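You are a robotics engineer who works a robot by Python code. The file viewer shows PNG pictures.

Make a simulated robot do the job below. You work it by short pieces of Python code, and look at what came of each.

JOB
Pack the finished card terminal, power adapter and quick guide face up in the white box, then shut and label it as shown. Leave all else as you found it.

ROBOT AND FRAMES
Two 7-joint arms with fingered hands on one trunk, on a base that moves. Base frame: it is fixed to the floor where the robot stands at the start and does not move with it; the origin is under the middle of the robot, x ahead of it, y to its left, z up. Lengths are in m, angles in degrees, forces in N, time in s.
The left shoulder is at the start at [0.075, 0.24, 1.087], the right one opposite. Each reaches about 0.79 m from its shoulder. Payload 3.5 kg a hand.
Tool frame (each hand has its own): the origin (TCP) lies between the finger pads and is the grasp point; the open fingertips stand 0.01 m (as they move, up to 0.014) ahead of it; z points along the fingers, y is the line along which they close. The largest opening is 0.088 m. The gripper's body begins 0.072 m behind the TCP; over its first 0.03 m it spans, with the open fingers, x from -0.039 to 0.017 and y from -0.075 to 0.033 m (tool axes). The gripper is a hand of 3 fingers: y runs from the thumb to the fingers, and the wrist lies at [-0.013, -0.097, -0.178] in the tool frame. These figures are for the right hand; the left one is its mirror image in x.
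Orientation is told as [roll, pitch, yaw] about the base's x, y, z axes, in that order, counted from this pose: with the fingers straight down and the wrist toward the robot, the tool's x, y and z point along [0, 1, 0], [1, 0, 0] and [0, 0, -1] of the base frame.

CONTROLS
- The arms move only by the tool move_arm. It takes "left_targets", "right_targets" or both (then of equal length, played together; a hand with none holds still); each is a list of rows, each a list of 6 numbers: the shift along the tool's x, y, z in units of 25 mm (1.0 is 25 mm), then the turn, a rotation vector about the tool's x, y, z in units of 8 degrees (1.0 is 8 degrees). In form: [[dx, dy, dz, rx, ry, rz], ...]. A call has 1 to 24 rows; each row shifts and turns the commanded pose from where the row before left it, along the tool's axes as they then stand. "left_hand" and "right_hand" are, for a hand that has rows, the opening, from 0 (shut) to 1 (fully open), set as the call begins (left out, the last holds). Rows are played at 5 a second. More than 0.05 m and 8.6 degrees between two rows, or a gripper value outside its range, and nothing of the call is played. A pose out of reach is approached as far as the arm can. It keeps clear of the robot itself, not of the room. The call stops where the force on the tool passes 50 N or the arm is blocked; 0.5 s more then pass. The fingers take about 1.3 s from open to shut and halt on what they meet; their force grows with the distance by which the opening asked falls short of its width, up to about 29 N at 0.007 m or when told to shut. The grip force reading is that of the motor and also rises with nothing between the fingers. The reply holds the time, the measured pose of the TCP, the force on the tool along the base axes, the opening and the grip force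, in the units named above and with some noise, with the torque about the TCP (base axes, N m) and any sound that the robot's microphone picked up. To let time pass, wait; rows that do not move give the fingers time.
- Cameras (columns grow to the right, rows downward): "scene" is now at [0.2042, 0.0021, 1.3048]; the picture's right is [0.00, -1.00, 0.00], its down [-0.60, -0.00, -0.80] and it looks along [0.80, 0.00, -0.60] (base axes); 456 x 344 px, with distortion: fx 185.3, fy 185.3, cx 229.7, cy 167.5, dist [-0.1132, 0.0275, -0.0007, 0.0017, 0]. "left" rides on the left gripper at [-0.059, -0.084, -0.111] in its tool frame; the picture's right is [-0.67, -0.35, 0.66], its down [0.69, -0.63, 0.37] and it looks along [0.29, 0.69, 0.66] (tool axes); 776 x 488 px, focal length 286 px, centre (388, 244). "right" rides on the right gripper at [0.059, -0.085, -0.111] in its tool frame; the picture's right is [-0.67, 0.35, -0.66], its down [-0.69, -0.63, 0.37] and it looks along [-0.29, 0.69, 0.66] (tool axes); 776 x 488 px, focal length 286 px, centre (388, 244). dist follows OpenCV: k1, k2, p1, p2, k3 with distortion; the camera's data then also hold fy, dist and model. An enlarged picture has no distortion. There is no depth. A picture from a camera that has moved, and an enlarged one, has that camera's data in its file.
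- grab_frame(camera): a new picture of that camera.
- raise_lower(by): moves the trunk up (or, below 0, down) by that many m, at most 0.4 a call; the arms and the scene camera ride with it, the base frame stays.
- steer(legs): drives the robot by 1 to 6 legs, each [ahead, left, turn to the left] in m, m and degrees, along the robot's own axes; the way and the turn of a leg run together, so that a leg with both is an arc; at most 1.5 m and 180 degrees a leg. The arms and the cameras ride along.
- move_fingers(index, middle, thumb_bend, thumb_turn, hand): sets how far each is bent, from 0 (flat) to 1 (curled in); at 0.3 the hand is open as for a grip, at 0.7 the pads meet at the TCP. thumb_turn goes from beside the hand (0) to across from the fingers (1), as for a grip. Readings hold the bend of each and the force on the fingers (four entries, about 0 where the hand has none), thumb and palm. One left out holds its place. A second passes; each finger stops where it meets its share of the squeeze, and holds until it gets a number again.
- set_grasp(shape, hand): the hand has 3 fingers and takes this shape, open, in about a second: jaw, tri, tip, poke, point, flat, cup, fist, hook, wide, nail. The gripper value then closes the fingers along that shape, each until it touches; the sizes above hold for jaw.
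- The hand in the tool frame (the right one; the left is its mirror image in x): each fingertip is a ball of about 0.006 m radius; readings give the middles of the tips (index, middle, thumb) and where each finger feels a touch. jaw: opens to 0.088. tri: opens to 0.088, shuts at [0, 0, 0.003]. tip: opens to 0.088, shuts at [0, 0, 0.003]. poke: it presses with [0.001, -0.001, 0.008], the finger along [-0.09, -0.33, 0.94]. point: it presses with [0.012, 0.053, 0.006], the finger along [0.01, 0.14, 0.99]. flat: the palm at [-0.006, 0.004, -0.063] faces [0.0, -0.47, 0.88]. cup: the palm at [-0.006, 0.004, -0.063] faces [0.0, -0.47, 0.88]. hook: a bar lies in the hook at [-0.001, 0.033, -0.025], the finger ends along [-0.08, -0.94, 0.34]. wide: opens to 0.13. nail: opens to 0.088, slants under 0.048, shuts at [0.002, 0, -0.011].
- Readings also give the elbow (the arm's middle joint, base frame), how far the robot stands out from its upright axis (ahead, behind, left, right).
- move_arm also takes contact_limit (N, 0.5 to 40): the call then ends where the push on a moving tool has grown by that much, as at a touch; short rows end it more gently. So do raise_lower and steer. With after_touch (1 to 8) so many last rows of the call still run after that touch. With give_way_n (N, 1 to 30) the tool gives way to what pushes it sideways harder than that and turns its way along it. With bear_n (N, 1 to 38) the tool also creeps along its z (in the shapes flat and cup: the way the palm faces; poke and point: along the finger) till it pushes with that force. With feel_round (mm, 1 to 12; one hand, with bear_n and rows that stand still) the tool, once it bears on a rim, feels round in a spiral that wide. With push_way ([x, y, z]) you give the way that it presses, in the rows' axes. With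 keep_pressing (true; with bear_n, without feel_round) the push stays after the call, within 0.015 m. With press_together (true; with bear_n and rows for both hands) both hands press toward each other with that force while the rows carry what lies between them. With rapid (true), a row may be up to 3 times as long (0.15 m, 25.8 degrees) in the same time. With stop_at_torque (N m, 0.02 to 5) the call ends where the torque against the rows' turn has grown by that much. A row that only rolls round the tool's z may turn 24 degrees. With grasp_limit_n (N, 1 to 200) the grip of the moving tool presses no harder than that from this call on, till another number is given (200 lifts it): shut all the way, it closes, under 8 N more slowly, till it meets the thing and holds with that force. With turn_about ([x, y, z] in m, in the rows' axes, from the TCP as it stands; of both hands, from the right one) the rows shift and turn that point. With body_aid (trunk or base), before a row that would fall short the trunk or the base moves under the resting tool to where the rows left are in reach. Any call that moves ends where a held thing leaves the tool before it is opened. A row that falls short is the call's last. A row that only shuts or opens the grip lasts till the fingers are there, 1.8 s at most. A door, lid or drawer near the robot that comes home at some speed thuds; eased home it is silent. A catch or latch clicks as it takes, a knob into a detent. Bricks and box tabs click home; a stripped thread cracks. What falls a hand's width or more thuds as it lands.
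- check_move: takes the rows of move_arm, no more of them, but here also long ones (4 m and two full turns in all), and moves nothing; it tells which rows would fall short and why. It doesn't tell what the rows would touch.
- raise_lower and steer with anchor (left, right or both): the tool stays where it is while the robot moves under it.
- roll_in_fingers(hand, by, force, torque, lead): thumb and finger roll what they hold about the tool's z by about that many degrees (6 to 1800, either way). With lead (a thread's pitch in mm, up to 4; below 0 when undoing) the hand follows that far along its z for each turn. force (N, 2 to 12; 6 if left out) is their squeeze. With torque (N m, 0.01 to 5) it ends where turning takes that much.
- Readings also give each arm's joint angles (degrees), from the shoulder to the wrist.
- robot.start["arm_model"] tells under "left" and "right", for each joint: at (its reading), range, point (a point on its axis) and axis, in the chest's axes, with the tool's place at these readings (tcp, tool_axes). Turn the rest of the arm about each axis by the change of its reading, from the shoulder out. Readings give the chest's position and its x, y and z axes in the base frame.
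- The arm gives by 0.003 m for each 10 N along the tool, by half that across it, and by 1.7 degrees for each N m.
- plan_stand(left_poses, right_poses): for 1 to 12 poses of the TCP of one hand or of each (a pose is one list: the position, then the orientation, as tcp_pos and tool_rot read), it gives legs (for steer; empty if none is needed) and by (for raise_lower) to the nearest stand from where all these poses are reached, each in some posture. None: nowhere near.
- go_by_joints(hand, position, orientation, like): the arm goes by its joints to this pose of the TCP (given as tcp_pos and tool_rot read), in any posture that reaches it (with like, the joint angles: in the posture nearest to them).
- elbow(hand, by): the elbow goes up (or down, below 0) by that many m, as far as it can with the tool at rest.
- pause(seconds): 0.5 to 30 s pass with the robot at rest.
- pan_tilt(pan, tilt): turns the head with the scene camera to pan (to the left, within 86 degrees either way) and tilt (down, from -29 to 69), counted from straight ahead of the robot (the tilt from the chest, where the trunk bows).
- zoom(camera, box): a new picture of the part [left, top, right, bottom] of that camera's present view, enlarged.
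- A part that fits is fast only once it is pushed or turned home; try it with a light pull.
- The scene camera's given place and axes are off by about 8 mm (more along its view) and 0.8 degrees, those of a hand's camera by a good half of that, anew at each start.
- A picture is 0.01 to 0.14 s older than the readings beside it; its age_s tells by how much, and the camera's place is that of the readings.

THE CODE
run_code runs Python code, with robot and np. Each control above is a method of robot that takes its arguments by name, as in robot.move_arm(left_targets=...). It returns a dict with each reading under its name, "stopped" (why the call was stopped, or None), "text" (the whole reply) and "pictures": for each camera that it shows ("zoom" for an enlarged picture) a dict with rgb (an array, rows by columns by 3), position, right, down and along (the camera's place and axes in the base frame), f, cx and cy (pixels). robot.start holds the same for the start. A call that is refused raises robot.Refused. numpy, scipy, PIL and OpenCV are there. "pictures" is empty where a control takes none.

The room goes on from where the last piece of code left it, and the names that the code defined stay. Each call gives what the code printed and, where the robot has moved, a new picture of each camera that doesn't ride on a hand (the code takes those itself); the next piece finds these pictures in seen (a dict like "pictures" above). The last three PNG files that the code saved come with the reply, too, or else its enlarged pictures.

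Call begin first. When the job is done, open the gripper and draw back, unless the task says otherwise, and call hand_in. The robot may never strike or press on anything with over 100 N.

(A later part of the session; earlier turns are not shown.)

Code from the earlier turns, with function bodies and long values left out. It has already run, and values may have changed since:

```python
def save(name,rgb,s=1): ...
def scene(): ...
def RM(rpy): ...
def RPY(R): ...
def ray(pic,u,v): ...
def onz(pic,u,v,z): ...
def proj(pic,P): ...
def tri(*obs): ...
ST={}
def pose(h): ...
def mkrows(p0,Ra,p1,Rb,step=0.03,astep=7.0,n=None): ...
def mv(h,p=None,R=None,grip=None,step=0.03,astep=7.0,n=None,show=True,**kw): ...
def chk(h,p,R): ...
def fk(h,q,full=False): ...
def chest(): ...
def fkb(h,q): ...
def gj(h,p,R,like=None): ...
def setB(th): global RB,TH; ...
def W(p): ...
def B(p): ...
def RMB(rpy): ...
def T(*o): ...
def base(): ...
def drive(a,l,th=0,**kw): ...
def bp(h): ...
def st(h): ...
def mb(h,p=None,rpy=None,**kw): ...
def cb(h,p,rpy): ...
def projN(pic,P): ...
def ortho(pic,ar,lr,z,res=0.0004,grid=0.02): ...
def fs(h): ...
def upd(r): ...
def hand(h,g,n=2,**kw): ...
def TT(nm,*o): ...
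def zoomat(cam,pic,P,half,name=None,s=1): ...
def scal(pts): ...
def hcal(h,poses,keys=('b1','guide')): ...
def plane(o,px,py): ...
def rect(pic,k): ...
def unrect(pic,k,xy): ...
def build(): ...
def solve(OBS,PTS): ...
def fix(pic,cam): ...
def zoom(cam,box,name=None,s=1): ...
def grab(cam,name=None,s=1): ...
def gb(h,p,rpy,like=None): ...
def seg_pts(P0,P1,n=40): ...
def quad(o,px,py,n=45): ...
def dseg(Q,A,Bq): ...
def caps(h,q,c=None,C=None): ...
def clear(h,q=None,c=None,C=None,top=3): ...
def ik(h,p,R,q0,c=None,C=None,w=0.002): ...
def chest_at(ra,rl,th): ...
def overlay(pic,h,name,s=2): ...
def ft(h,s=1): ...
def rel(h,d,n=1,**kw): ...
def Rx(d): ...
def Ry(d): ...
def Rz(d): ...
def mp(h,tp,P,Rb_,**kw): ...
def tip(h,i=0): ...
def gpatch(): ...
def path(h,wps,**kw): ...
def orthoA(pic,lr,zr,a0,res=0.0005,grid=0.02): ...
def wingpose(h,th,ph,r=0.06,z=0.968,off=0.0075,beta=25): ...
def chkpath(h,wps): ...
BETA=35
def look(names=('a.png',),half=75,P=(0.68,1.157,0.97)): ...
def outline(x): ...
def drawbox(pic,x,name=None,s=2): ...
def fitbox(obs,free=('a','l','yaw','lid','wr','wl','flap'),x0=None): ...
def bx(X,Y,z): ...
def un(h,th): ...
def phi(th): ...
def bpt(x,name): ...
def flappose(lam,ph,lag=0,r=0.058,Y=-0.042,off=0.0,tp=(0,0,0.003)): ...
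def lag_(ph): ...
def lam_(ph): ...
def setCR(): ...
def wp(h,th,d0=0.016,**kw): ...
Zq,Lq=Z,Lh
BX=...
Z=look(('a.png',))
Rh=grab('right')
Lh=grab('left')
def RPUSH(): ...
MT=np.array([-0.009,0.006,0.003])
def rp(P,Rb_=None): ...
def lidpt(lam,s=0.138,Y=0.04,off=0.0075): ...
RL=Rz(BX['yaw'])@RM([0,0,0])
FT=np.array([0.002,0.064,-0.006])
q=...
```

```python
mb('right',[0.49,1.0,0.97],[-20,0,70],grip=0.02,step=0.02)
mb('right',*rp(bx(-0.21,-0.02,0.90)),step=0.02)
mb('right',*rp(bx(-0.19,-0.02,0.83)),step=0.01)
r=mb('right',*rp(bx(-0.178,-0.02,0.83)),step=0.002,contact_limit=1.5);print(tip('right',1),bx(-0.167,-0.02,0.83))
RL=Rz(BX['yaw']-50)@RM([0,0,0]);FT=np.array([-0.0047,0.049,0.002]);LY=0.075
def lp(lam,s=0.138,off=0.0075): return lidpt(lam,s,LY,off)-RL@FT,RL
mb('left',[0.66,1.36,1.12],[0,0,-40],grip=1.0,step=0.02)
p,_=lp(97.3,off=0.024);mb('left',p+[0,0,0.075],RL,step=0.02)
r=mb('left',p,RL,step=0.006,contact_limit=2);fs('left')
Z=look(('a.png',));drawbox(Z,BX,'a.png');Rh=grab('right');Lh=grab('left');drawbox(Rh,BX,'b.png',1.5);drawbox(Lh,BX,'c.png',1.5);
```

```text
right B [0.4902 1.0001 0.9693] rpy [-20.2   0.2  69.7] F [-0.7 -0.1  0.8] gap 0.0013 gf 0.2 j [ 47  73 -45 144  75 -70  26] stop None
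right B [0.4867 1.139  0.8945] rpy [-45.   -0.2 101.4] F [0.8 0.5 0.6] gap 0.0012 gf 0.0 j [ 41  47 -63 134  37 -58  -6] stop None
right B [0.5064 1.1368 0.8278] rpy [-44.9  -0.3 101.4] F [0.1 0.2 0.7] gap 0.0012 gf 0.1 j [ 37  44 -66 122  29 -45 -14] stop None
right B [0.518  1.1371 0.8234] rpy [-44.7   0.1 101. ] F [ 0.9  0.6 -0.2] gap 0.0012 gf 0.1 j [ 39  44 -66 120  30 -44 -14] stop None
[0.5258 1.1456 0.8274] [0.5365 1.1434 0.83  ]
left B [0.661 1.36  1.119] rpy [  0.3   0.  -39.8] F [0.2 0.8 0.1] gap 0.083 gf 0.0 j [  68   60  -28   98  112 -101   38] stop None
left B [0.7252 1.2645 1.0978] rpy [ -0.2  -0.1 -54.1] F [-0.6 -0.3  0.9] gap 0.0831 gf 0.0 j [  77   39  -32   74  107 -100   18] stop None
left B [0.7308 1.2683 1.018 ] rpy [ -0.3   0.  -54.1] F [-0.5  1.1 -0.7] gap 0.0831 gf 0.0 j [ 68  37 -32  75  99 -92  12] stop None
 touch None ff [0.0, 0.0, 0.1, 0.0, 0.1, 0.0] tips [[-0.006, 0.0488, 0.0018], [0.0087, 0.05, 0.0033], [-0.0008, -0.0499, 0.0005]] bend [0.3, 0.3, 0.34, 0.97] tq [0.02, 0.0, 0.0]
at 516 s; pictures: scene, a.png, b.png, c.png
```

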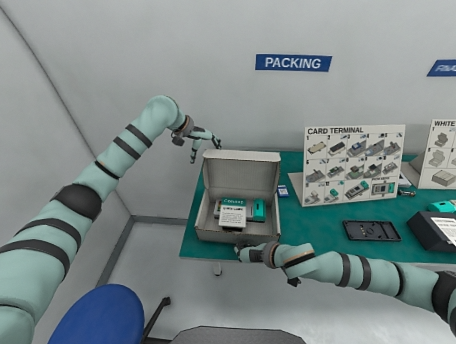

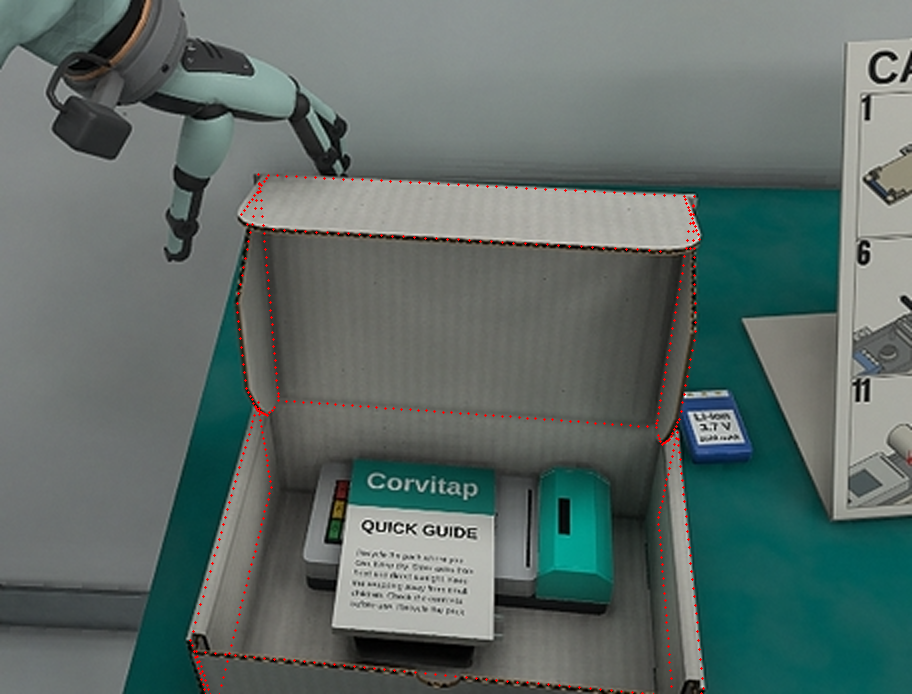

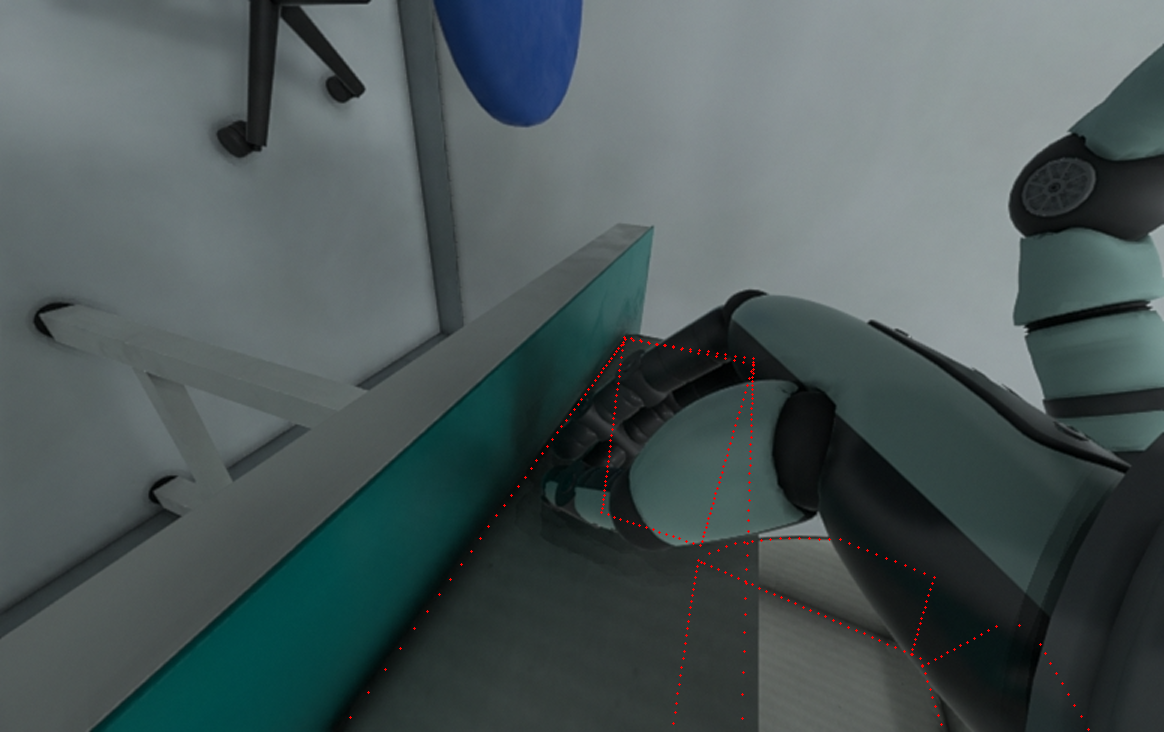

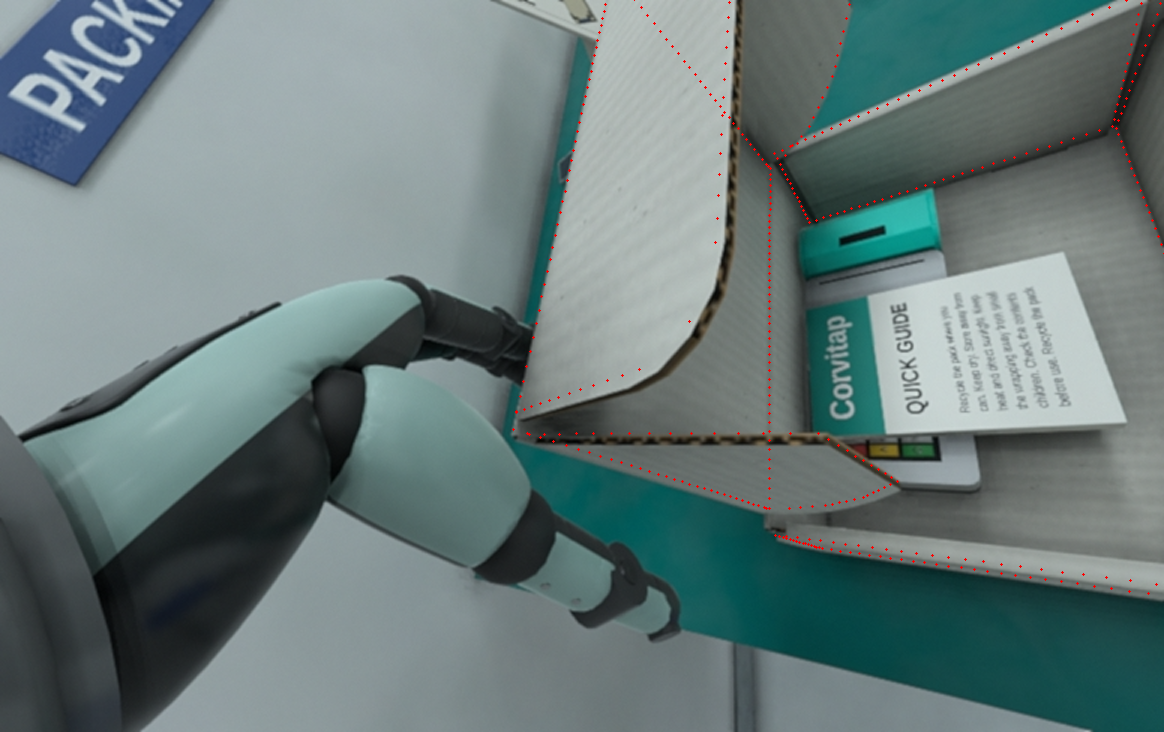

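```python
BX['back']=1.0
r=path('left',[(*lp(lam,off=np.interp(lam,[70,97],[0.008,0.014])),1) for lam in range(97,69,-3)],contact_limit=6);fs('left');ft('left',0.5);st('right')
Lh=grab('left');drawbox(Lh,{**BX,'lid':70},'a.png',1.5)
if not r['stopped']:
    r=path('left',[(*lp(lam),1) for lam in range(68,49,-3)],contact_limit=5);fs('left');ft('left',0.5);st('right')
x={**BX,'lid':50}
Z=look(('b.png',),half=60,P=(0.63,1.157,0.93));drawbox(Z,x,'b.png');Lh=grab('left');drawbox(Lh,x,'c.png',1.5);
```

```text
left B [0.6462 1.2684 1.0179] rpy [  0.2   0.  -53.5] F [ 1.4 -1.8  0.7] gap 0.0801 gf 0.1 j [ 59  45 -32 101  99 -94  28] stop None
 touch [[-0.0082, 0.039, 0.0065], None, None] ff [2.0, 0.1, 0.0, 0.1, 0.0, 0.1] tips [[-0.0051, 0.0408, 0.0031], [0.0087, 0.05, 0.0033], [-0.0008, -0.0499, 0.0005]] bend [0.37, 0.3, 0.34, 0.97] tq [-0.01, -0.05, 0.02]
F [ 0.85 -0.67  1.  ] T [-0.01   0.003  0.   ] r [-0.001 -0.004 -0.002] [0.6462 1.2684 1.0179]
right B [0.5188 1.1367 0.824 ] rpy [-44.8   0.1 101. ] F [ 1.1 -0.2  0.1] gap 0.0012 gf 0.0 j [ 39  44 -66 120  30 -44 -14] stop None
left B [0.6028 1.2776 0.9979] rpy [  0.1   0.1 -53.3] F [ 2.  -0.4  0.6] gap 0.0794 gf 0.2 j [ 53  50 -31 112  97 -92  32] stop None
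 touch [[-0.0069, 0.0388, 0.0063], None, None] ff [2.0, 0.0, 0.1, 0.0, 0.0, 0.0] tips [[-0.0056, 0.0411, 0.0048], [0.0087, 0.05, 0.0033], [-0.0008, -0.0499, 0.0005]] bend [0.37, 0.3, 0.34, 0.97] tq [0.01, -0.07, 0.06]
F [ 1.49 -0.96  0.3 ] T [-0.019  0.006  0.02 ] r [-0.006 -0.011 -0.003] [0.6027 1.2772 0.9978]
right B [0.5188 1.1368 0.824 ] rpy [-44.8   0.1 101. ] F [-0.6 -0.5  0.1] gap 0.0012 gf 0.1 j [ 39  44 -66 120  30 -44 -14] stop None
at 528 s; pictures: scene, a.png, b.png, c.png
```

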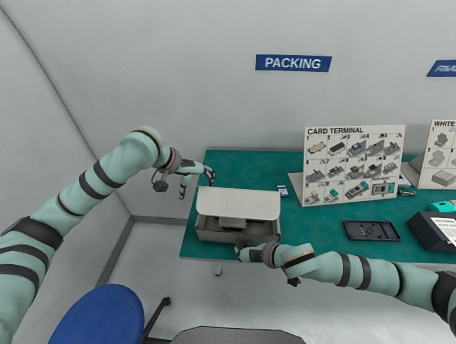

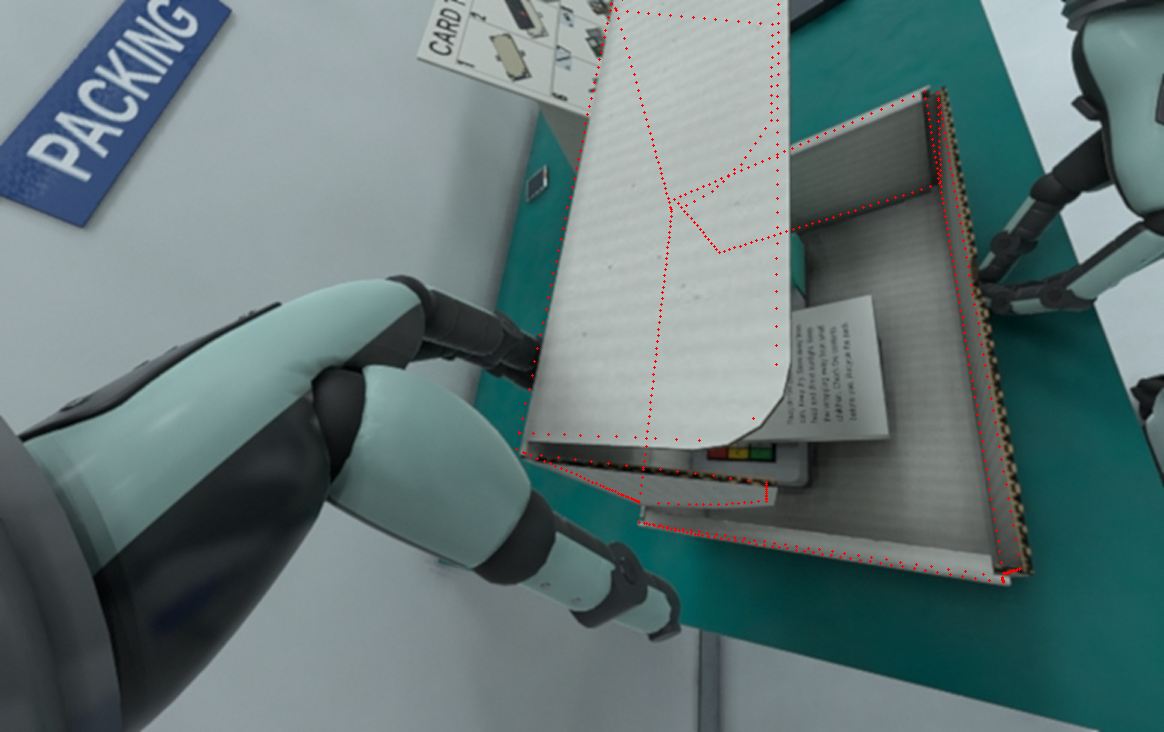

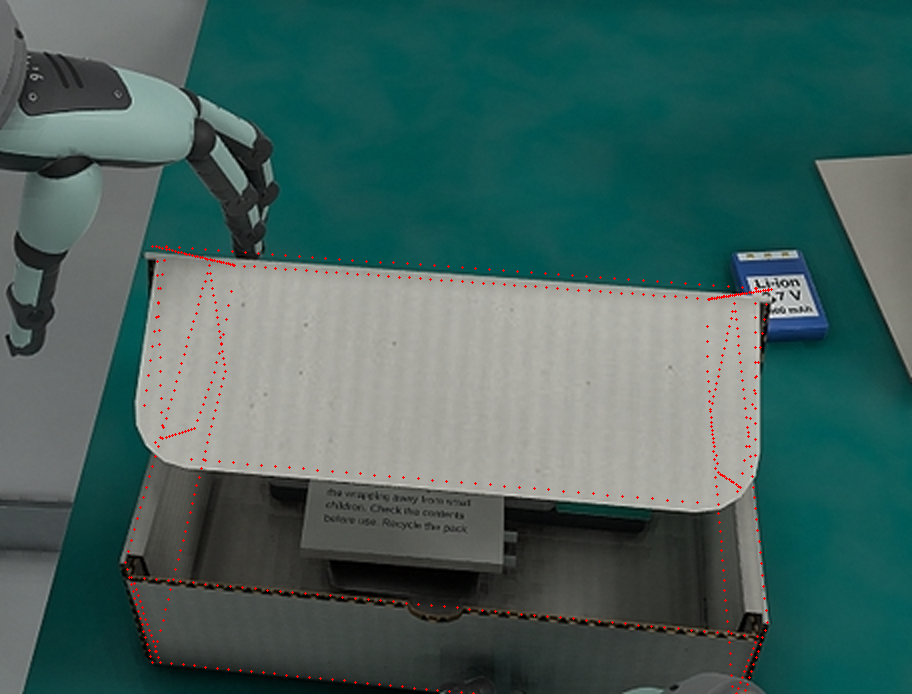

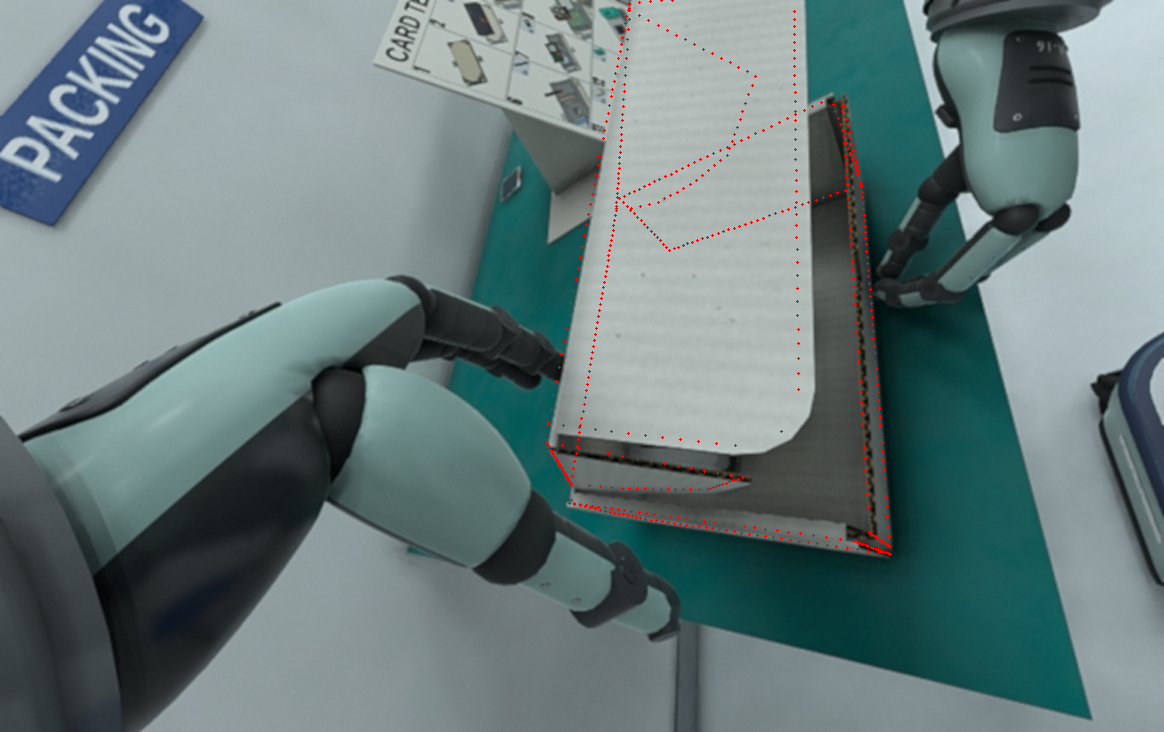

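```python
mb('right',*rp(bx(-0.21,-0.02,0.87)),step=0.012)
mb('right',*rp(bx(-0.225,-0.02,0.925)),step=0.012)
FT=np.array([-0.0056,0.0411,0.0045])
r=path('left',[(*lp(lam),1) for lam in np.linspace(47,32,7)],contact_limit=5);fs('left');ft('left',0.5)
x={**BX,'lid':32,'flap':79}
Z=look(('b.png',),half=55,P=(0.61,1.157,0.92));drawbox(Z,x,'b.png');Lh=grab('left');drawbox(Lh,x,'c.png',1.5);Rh=grab('right');drawbox(Rh,x,'a.png',1.5);
```

```text
right B [0.487  1.1397 0.8657] rpy [-45.    0.2 101.2] F [-0.3  0.9  0. ] gap 0.0012 gf 0.1 j [ 38  45 -64 131  33 -55  -9] stop None
right B [0.4706 1.1395 0.9201] rpy [-45.    0.2 101.2] F [-0.3 -0.3  1.4] gap 0.0012 gf 0.0 j [ 43  46 -62 140  40 -66  -2] stop None
left B [0.5787 1.2712 0.967 ] rpy [  0.2  -0.2 -53.8] F [0.4 1.  1.5] gap 0.08 gf 0.1 j [ 47  48 -32 117  92 -91  33] stop None
 touch [[-0.0067, 0.0402, 0.0086], None, None] ff [1.5, 0.1, 0.0, 0.0, 0.1, 0.1] tips [[-0.0053, 0.0427, 0.0039], [0.0087, 0.05, 0.0033], [-0.0008, -0.0499, 0.0005]] bend [0.37, 0.3, 0.34, 0.97] tq [-0.04, -0.07, 0.07]
F [0.2  0.67 0.5 ] T [-0.047 -0.017  0.01 ] r [ 0.021 -0.034  0.038] [0.5788 1.2715 0.9668]
at 541 s; pictures: scene, b.png, c.png, a.png
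```

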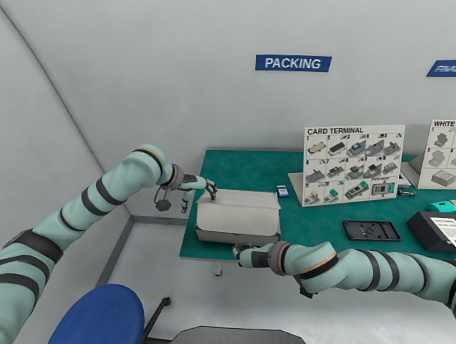

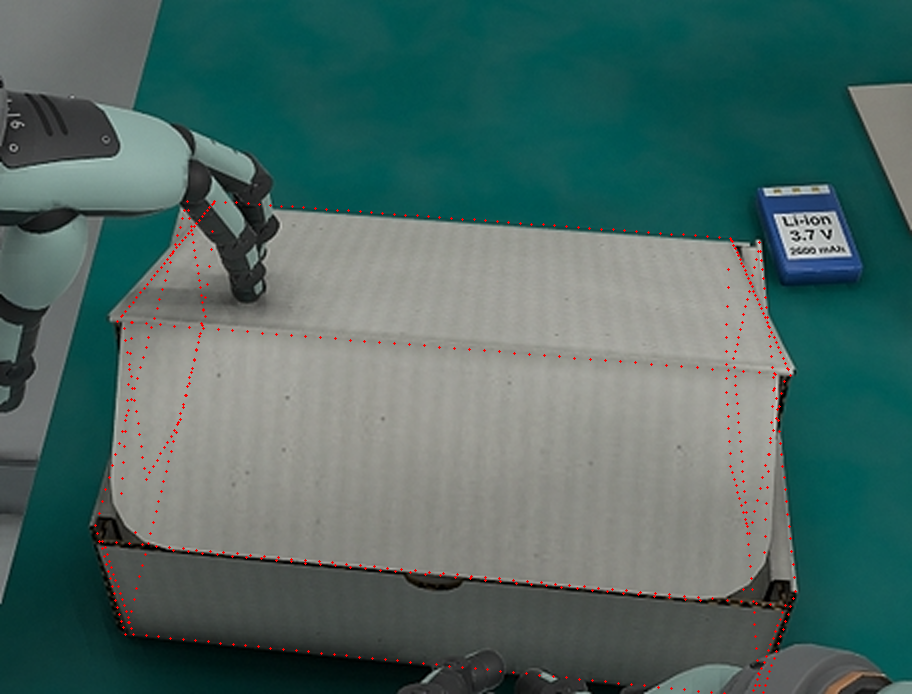

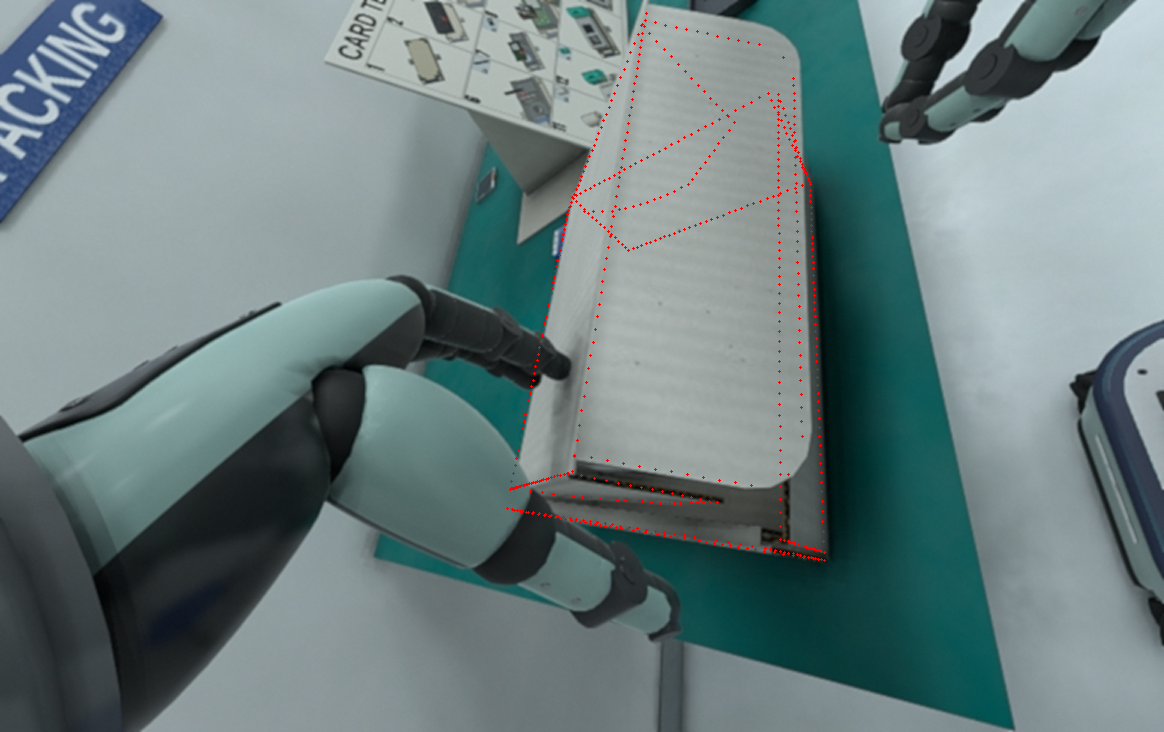

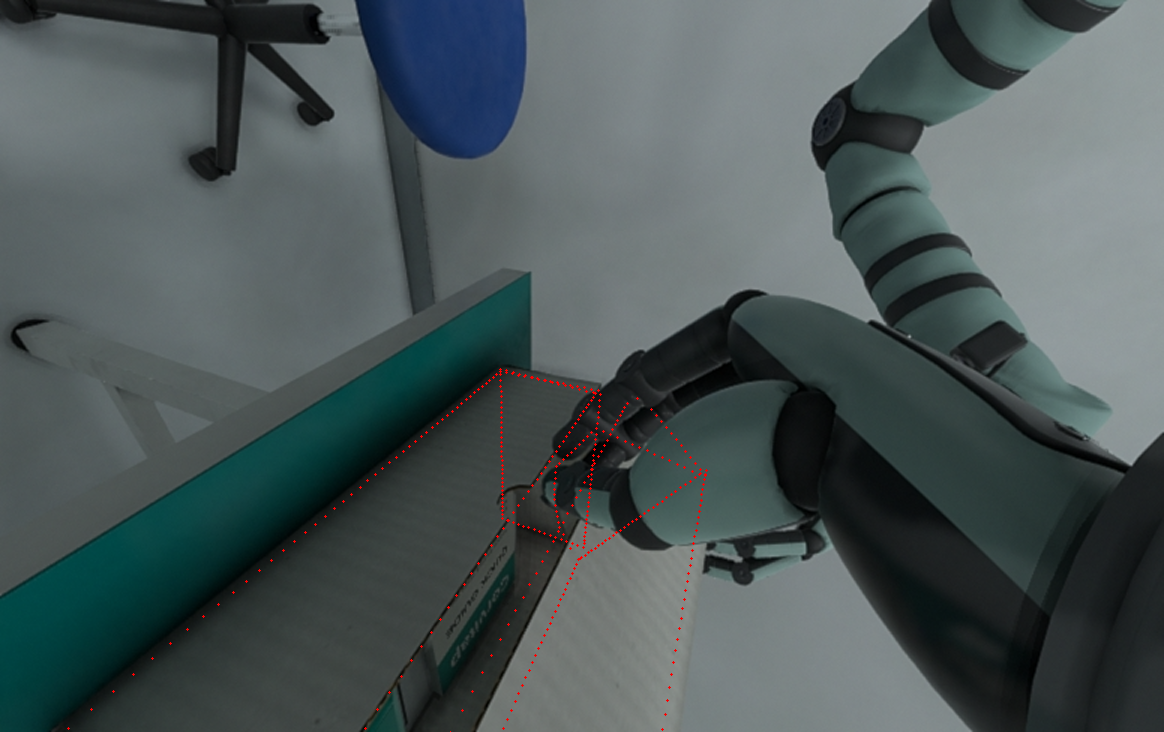

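```python
def fp(lam,ph,r=0.056,Y=-0.005,off=0.0085):
    P=bpt({**BX,'lid':lam,'flap':ph},('flap',r,Y));t=np.radians(lam-ph)
    return rp(P+off*(Rz(BX['yaw'])@np.array([np.sin(t),0,np.cos(t)])))
mb('right',*fp(32,70),step=0.01)
r=path('right',[(*fp(32,ph),1) for ph in range(73,107,3)],contact_limit=7);fs('right');ft('right',0.5);st('left');fs('left')
x={**BX,'lid':32,'flap':106}
Z=look(('b.png',),half=55,P=(0.61,1.157,0.92));drawbox(Z,x,'b.png');Lh=grab('left');drawbox(Lh,x,'c.png',1.5);Rh=grab('right');drawbox(Rh,x,'a.png',1.5);
```

```text
right B [0.5139 1.1507 0.9384] rpy [-45.   -0.4 101.4] F [ 0.2 -0.4 -0.3] gap 0.0012 gf 0.0 j [ 50  45 -60 133  47 -63  -4] stop None
right B [0.539  1.1505 0.9126] rpy [-44.9   0.2 101.4] F [-2.9  1.5  0.8] gap 0.0032 gf 0.0 j [ 50  45 -61 126  46 -56 -10] stop None
 touch [None, [-0.0137, 0.0055, 0.0098], None] ff [0.0, 3.0, 0.1, 0.0, 0.0, 0.0] tips [[0.005, 0.007, 0.0025], [-0.0089, 0.0067, 0.0031], [0.0001, -0.0083, 0.0022]] bend [0.69, 0.69, 0.68, 1.0] tq [0.02, -0.04, 0.04]
F [-2.49 -0.31  1.6 ] T [-0.006 -0.019  0.06 ] r [0.001 0.016 0.005] [0.5391 1.1505 0.9126]
left B [0.5783 1.2715 0.9666] rpy [  0.    0.  -53.9] F [-0.7  0.3 -0.1] gap 0.0827 gf 0.0 j [ 47  48 -32 117  92 -91  33] stop None
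 touch None ff [0.0, 0.0, 0.0, 0.0, 0.0, 0.0] tips [[-0.0048, 0.0492, 0.0024], [0.0087, 0.05, 0.0033], [-0.0008, -0.0499, 0.0005]] bend [0.3, 0.3, 0.34, 0.97] tq [0.0, -0.01, -0.01]
at 548 s; pictures: scene, b.png, c.png, a.png
```

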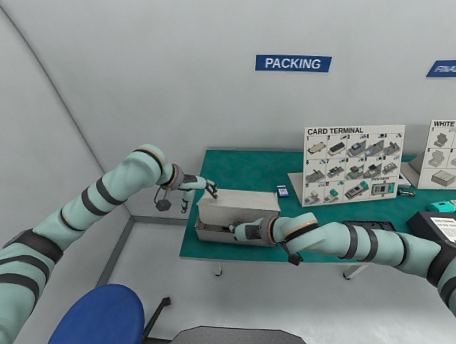

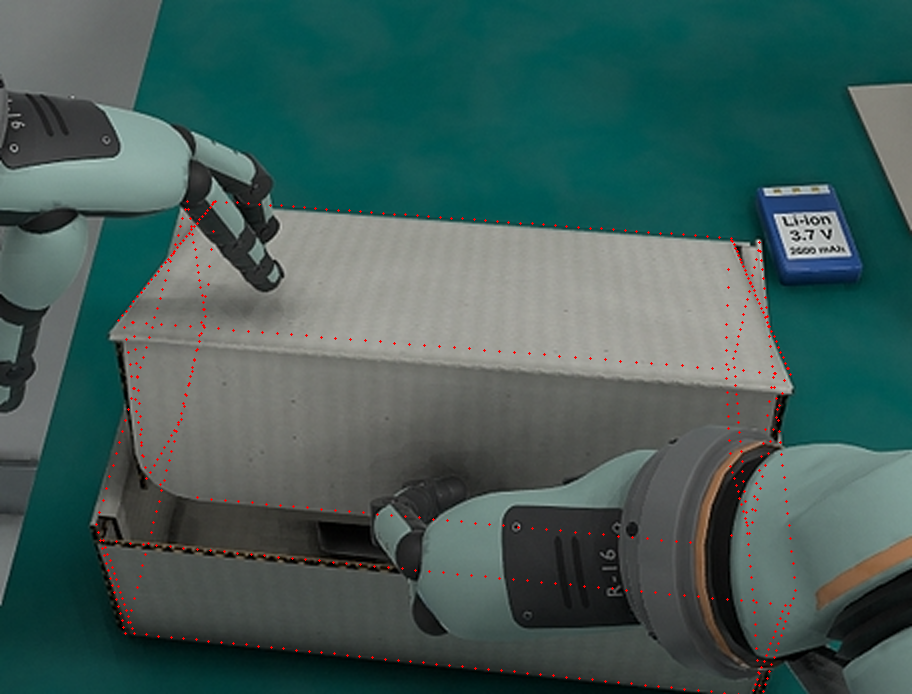

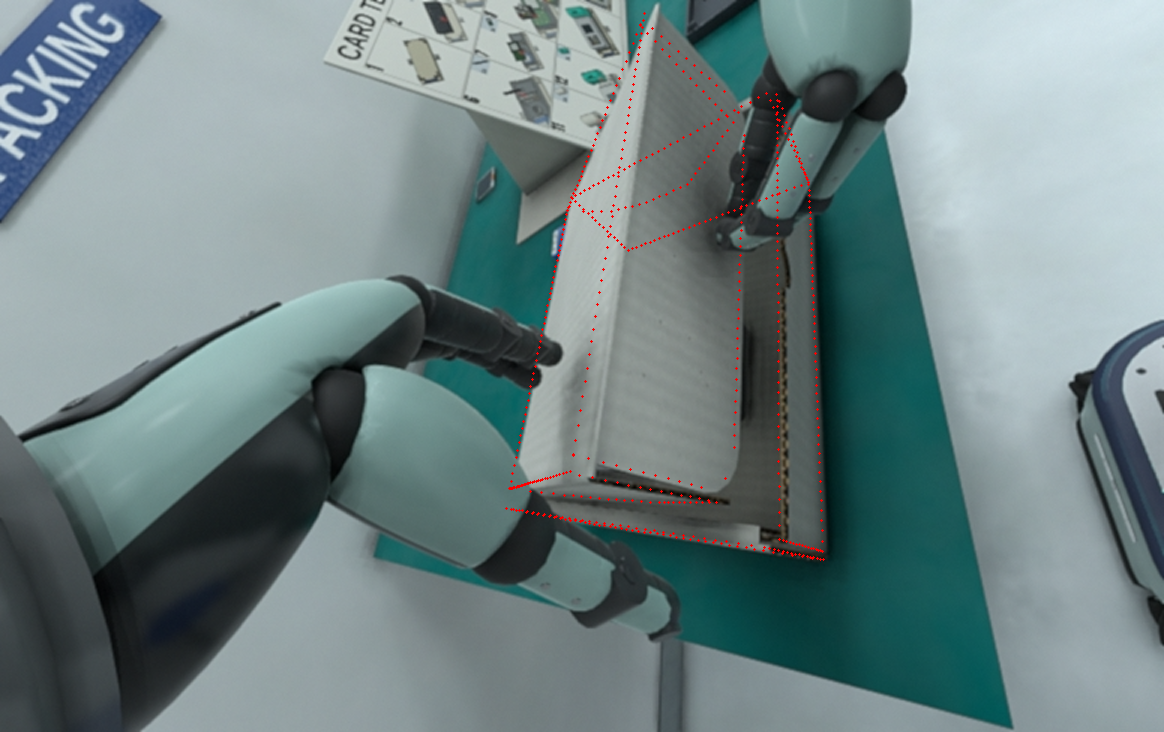

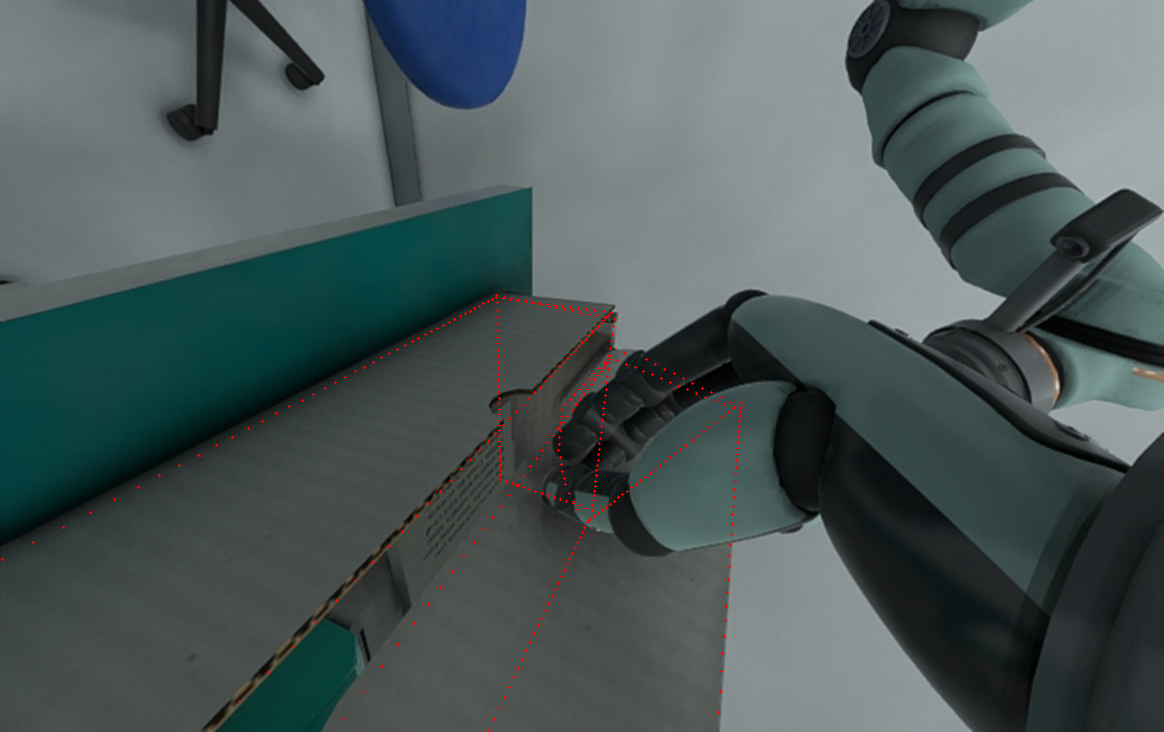

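```python
def both(lw,rw,**kw):
    R={}
    for h,wps in(('left',lw),('right',rw)):
        p0,Ra_=pose(h);rows=[]
        for p,e in wps:
            p1=W(p);R1=RB@e;rows+=mkrows(p0,Ra_,p1,R1,n=1);p0,Ra_=p1,R1
        R[h+'_targets']=rows
    r=upd(robot.move_arm(**R,**kw));st('left');st('right');return r
FT=np.array([-0.005,0.046,0.003])
mb('left',*lp(29.5),step=0.003)
ls=np.linspace(29,22,8)
r=both([lp(l) for l in ls],[fp(l,np.interp(l,[22,29],[103,107]),r=np.interp(l,[22,29],[0.038,0.051])) for l in ls],contact_limit=7);fs('left');fs('right')
x={**BX,'lid':22,'flap':103}
Z=look(('b.png',),half=55,P=(0.61,1.157,0.92));drawbox(Z,x,'b.png');Lh=grab('left');drawbox(Lh,x,'c.png',1.5);Rh=grab('right');drawbox(Rh,x,'a.png',1.5);
```

```text
left B [0.5709 1.2754 0.961 ] rpy [  0.1   0.  -53.9] F [ 0.5 -0.2  0.6] gap 0.0828 gf 0.0 j [ 46  49 -32 119  91 -90  33] stop None
left B [0.5621 1.2757 0.9463] rpy [ -0.3   0.1 -53.8] F [ 1.6 -0.3  1.6] gap 0.0811 gf 0.1 j [ 43  49 -32 120  89 -89  33] stop None
right B [0.5347 1.1508 0.9034] rpy [-45.6  -0.2 101. ] F [-2.3  0.1  0. ] gap 0.0027 gf 0.1 j [ 47  44 -62 126  43 -55 -10] stop None
 touch [[-0.0058, 0.0493, 0.0063], None, None] ff [2.4, 0.0, 0.0, 0.1, 0.1, 0.0] tips [[-0.0041, 0.0501, 0.0022], [0.0087, 0.05, 0.0033], [-0.0008, -0.0499, 0.0005]] bend [0.3, 0.3, 0.34, 0.97] tq [-0.05, -0.12, 0.07]
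 touch [None, [-0.0132, 0.0056, 0.0095], None] ff [0.0, 2.4, 0.0, 0.0, 0.0, 0.0] tips [[0.005, 0.007, 0.0025], [-0.0087, 0.0073, 0.0035], [0.0001, -0.0083, 0.0022]] bend [0.69, 0.68, 0.68, 1.0] tq [0.01, -0.02, 0.05]
at 555 s; pictures: scene, b.png, c.png, a.png
```

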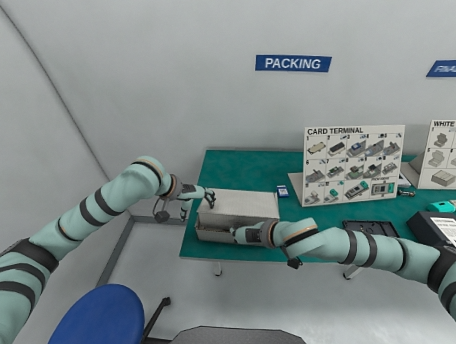

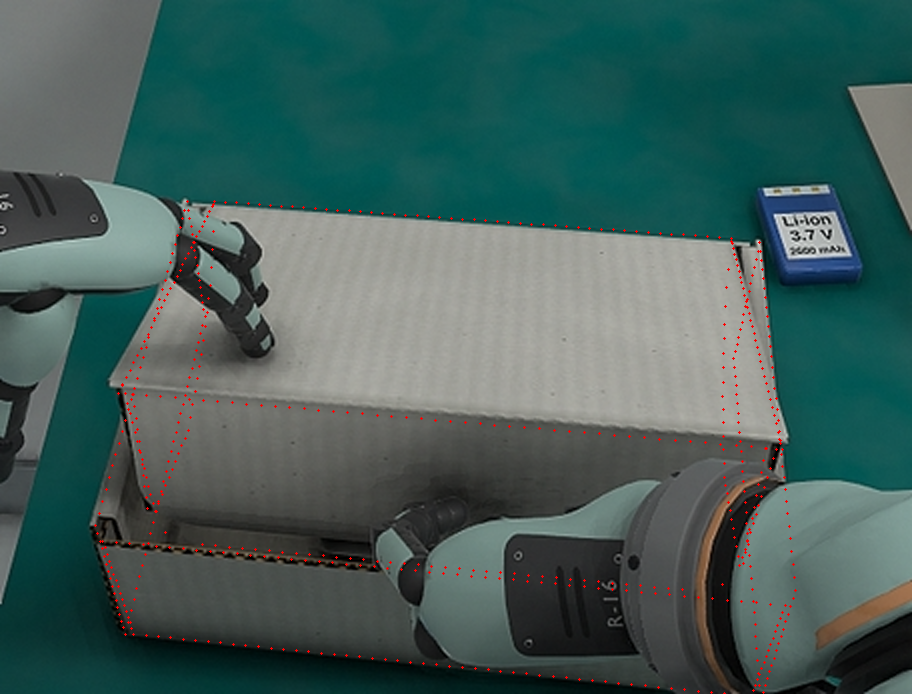

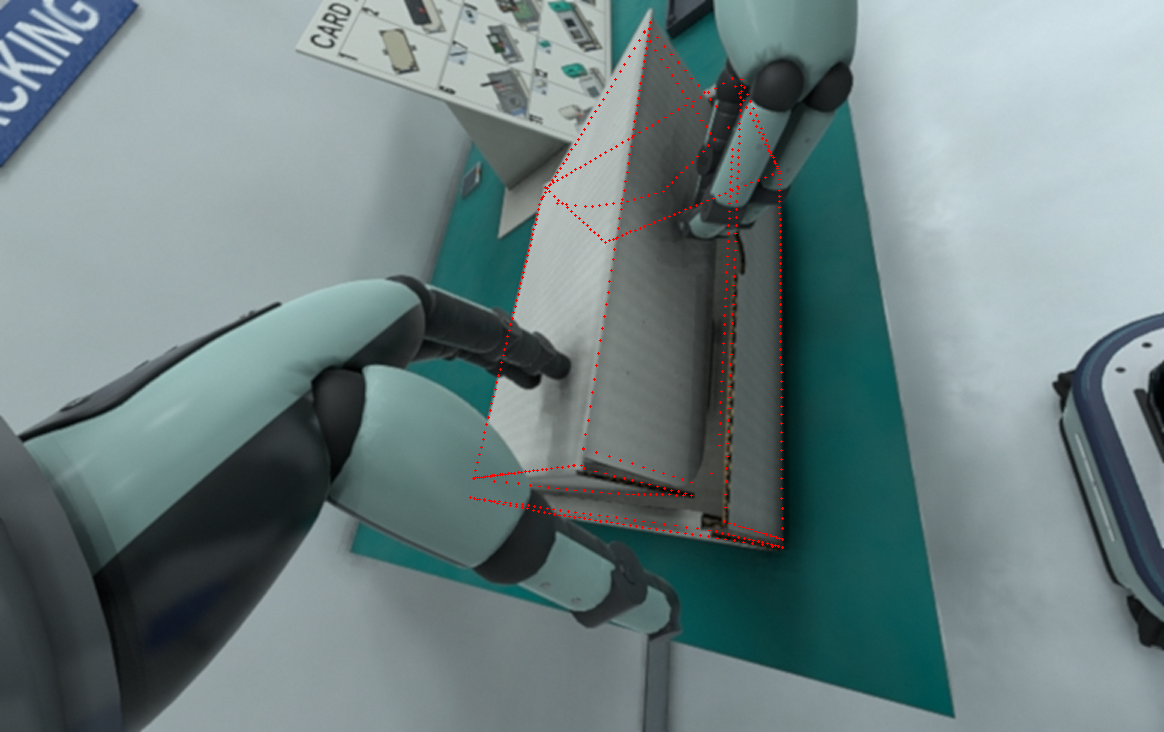

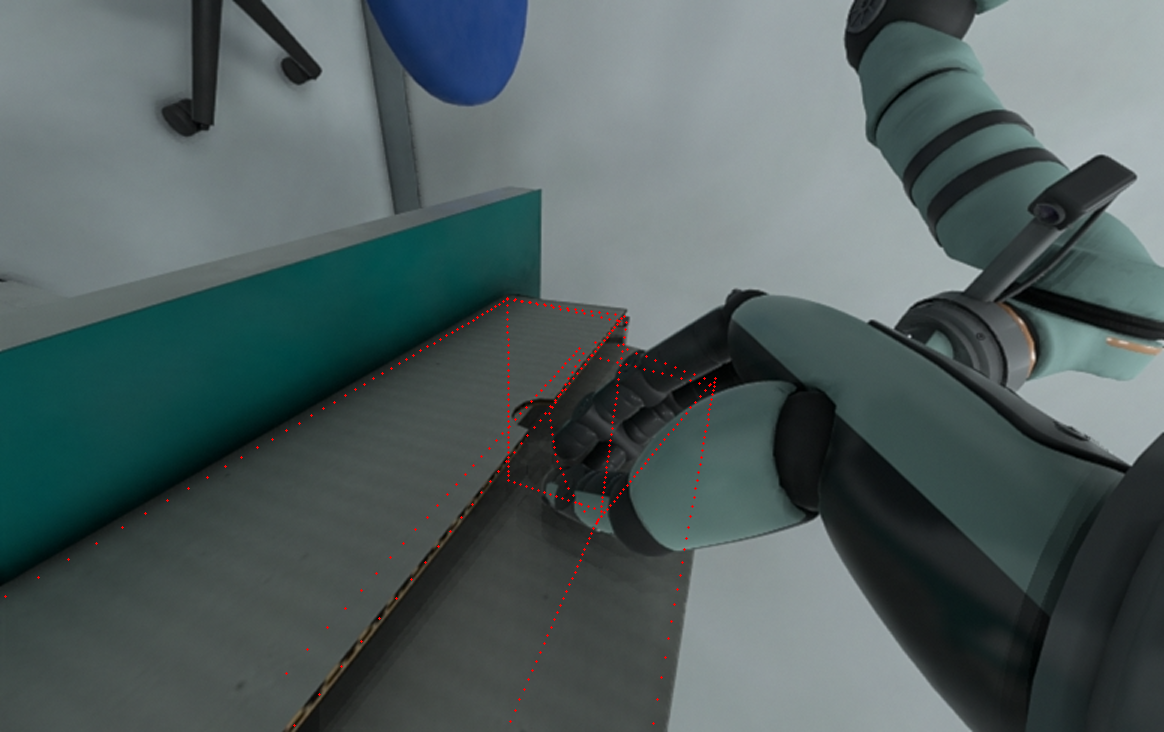

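```python
mb('right',*rp(bx(-0.2,-0.005,0.92)),step=0.005)
Lh=grab('left');drawbox(Lh,{**BX,'lid':22,'flap':97},'a.png',1.5)
FT=np.array([-0.0045,0.049,0.0025])
r=path('left',[(*lp(lam),1) for lam in np.linspace(21,8,10)],contact_limit=6);fs('left');ft('left',0.5)
x={**BX,'lid':8,'flap':92}
Z=look(('b.png',),half=55,P=(0.61,1.157,0.9));drawbox(Z,x,'b.png');Lh=grab('left');drawbox(Lh,x,'c.png',1.5);
```

```text
right B [0.4996 1.1527 0.9152] rpy [-44.9   0.2 100.9] F [ 0.5  0.7 -0.3] gap 0.0025 gf 0.0 j [ 46  44 -61 133  42 -64  -4] stop None
left B [0.5504 1.2787 0.9137] rpy [  0.1  -0.3 -53.7] F [ 1.2 -0.2  1.5] gap 0.0828 gf 0.0 j [ 37  48 -32 121  83 -86  30] stop None
 touch [[-0.0066, 0.0496, 0.0079], [0.0059, 0.0528, 0.0093], None] ff [0.4, 1.0, 0.0, 0.1, 0.0, 0.0] tips [[-0.0048, 0.0489, 0.0014], [0.0095, 0.0511, 0.0029], [-0.0008, -0.0499, 0.0005]] bend [0.3, 0.29, 0.34, 0.97] tq [-0.03, -0.05, 0.01]
F [1.38 0.43 0.3 ] T [-0.065 -0.043  0.04 ] r [ 0.014 -0.034 -0.015] [0.5505 1.2786 0.9137]
at 562 s; pictures: scene, a.png, b.png, c.png
```

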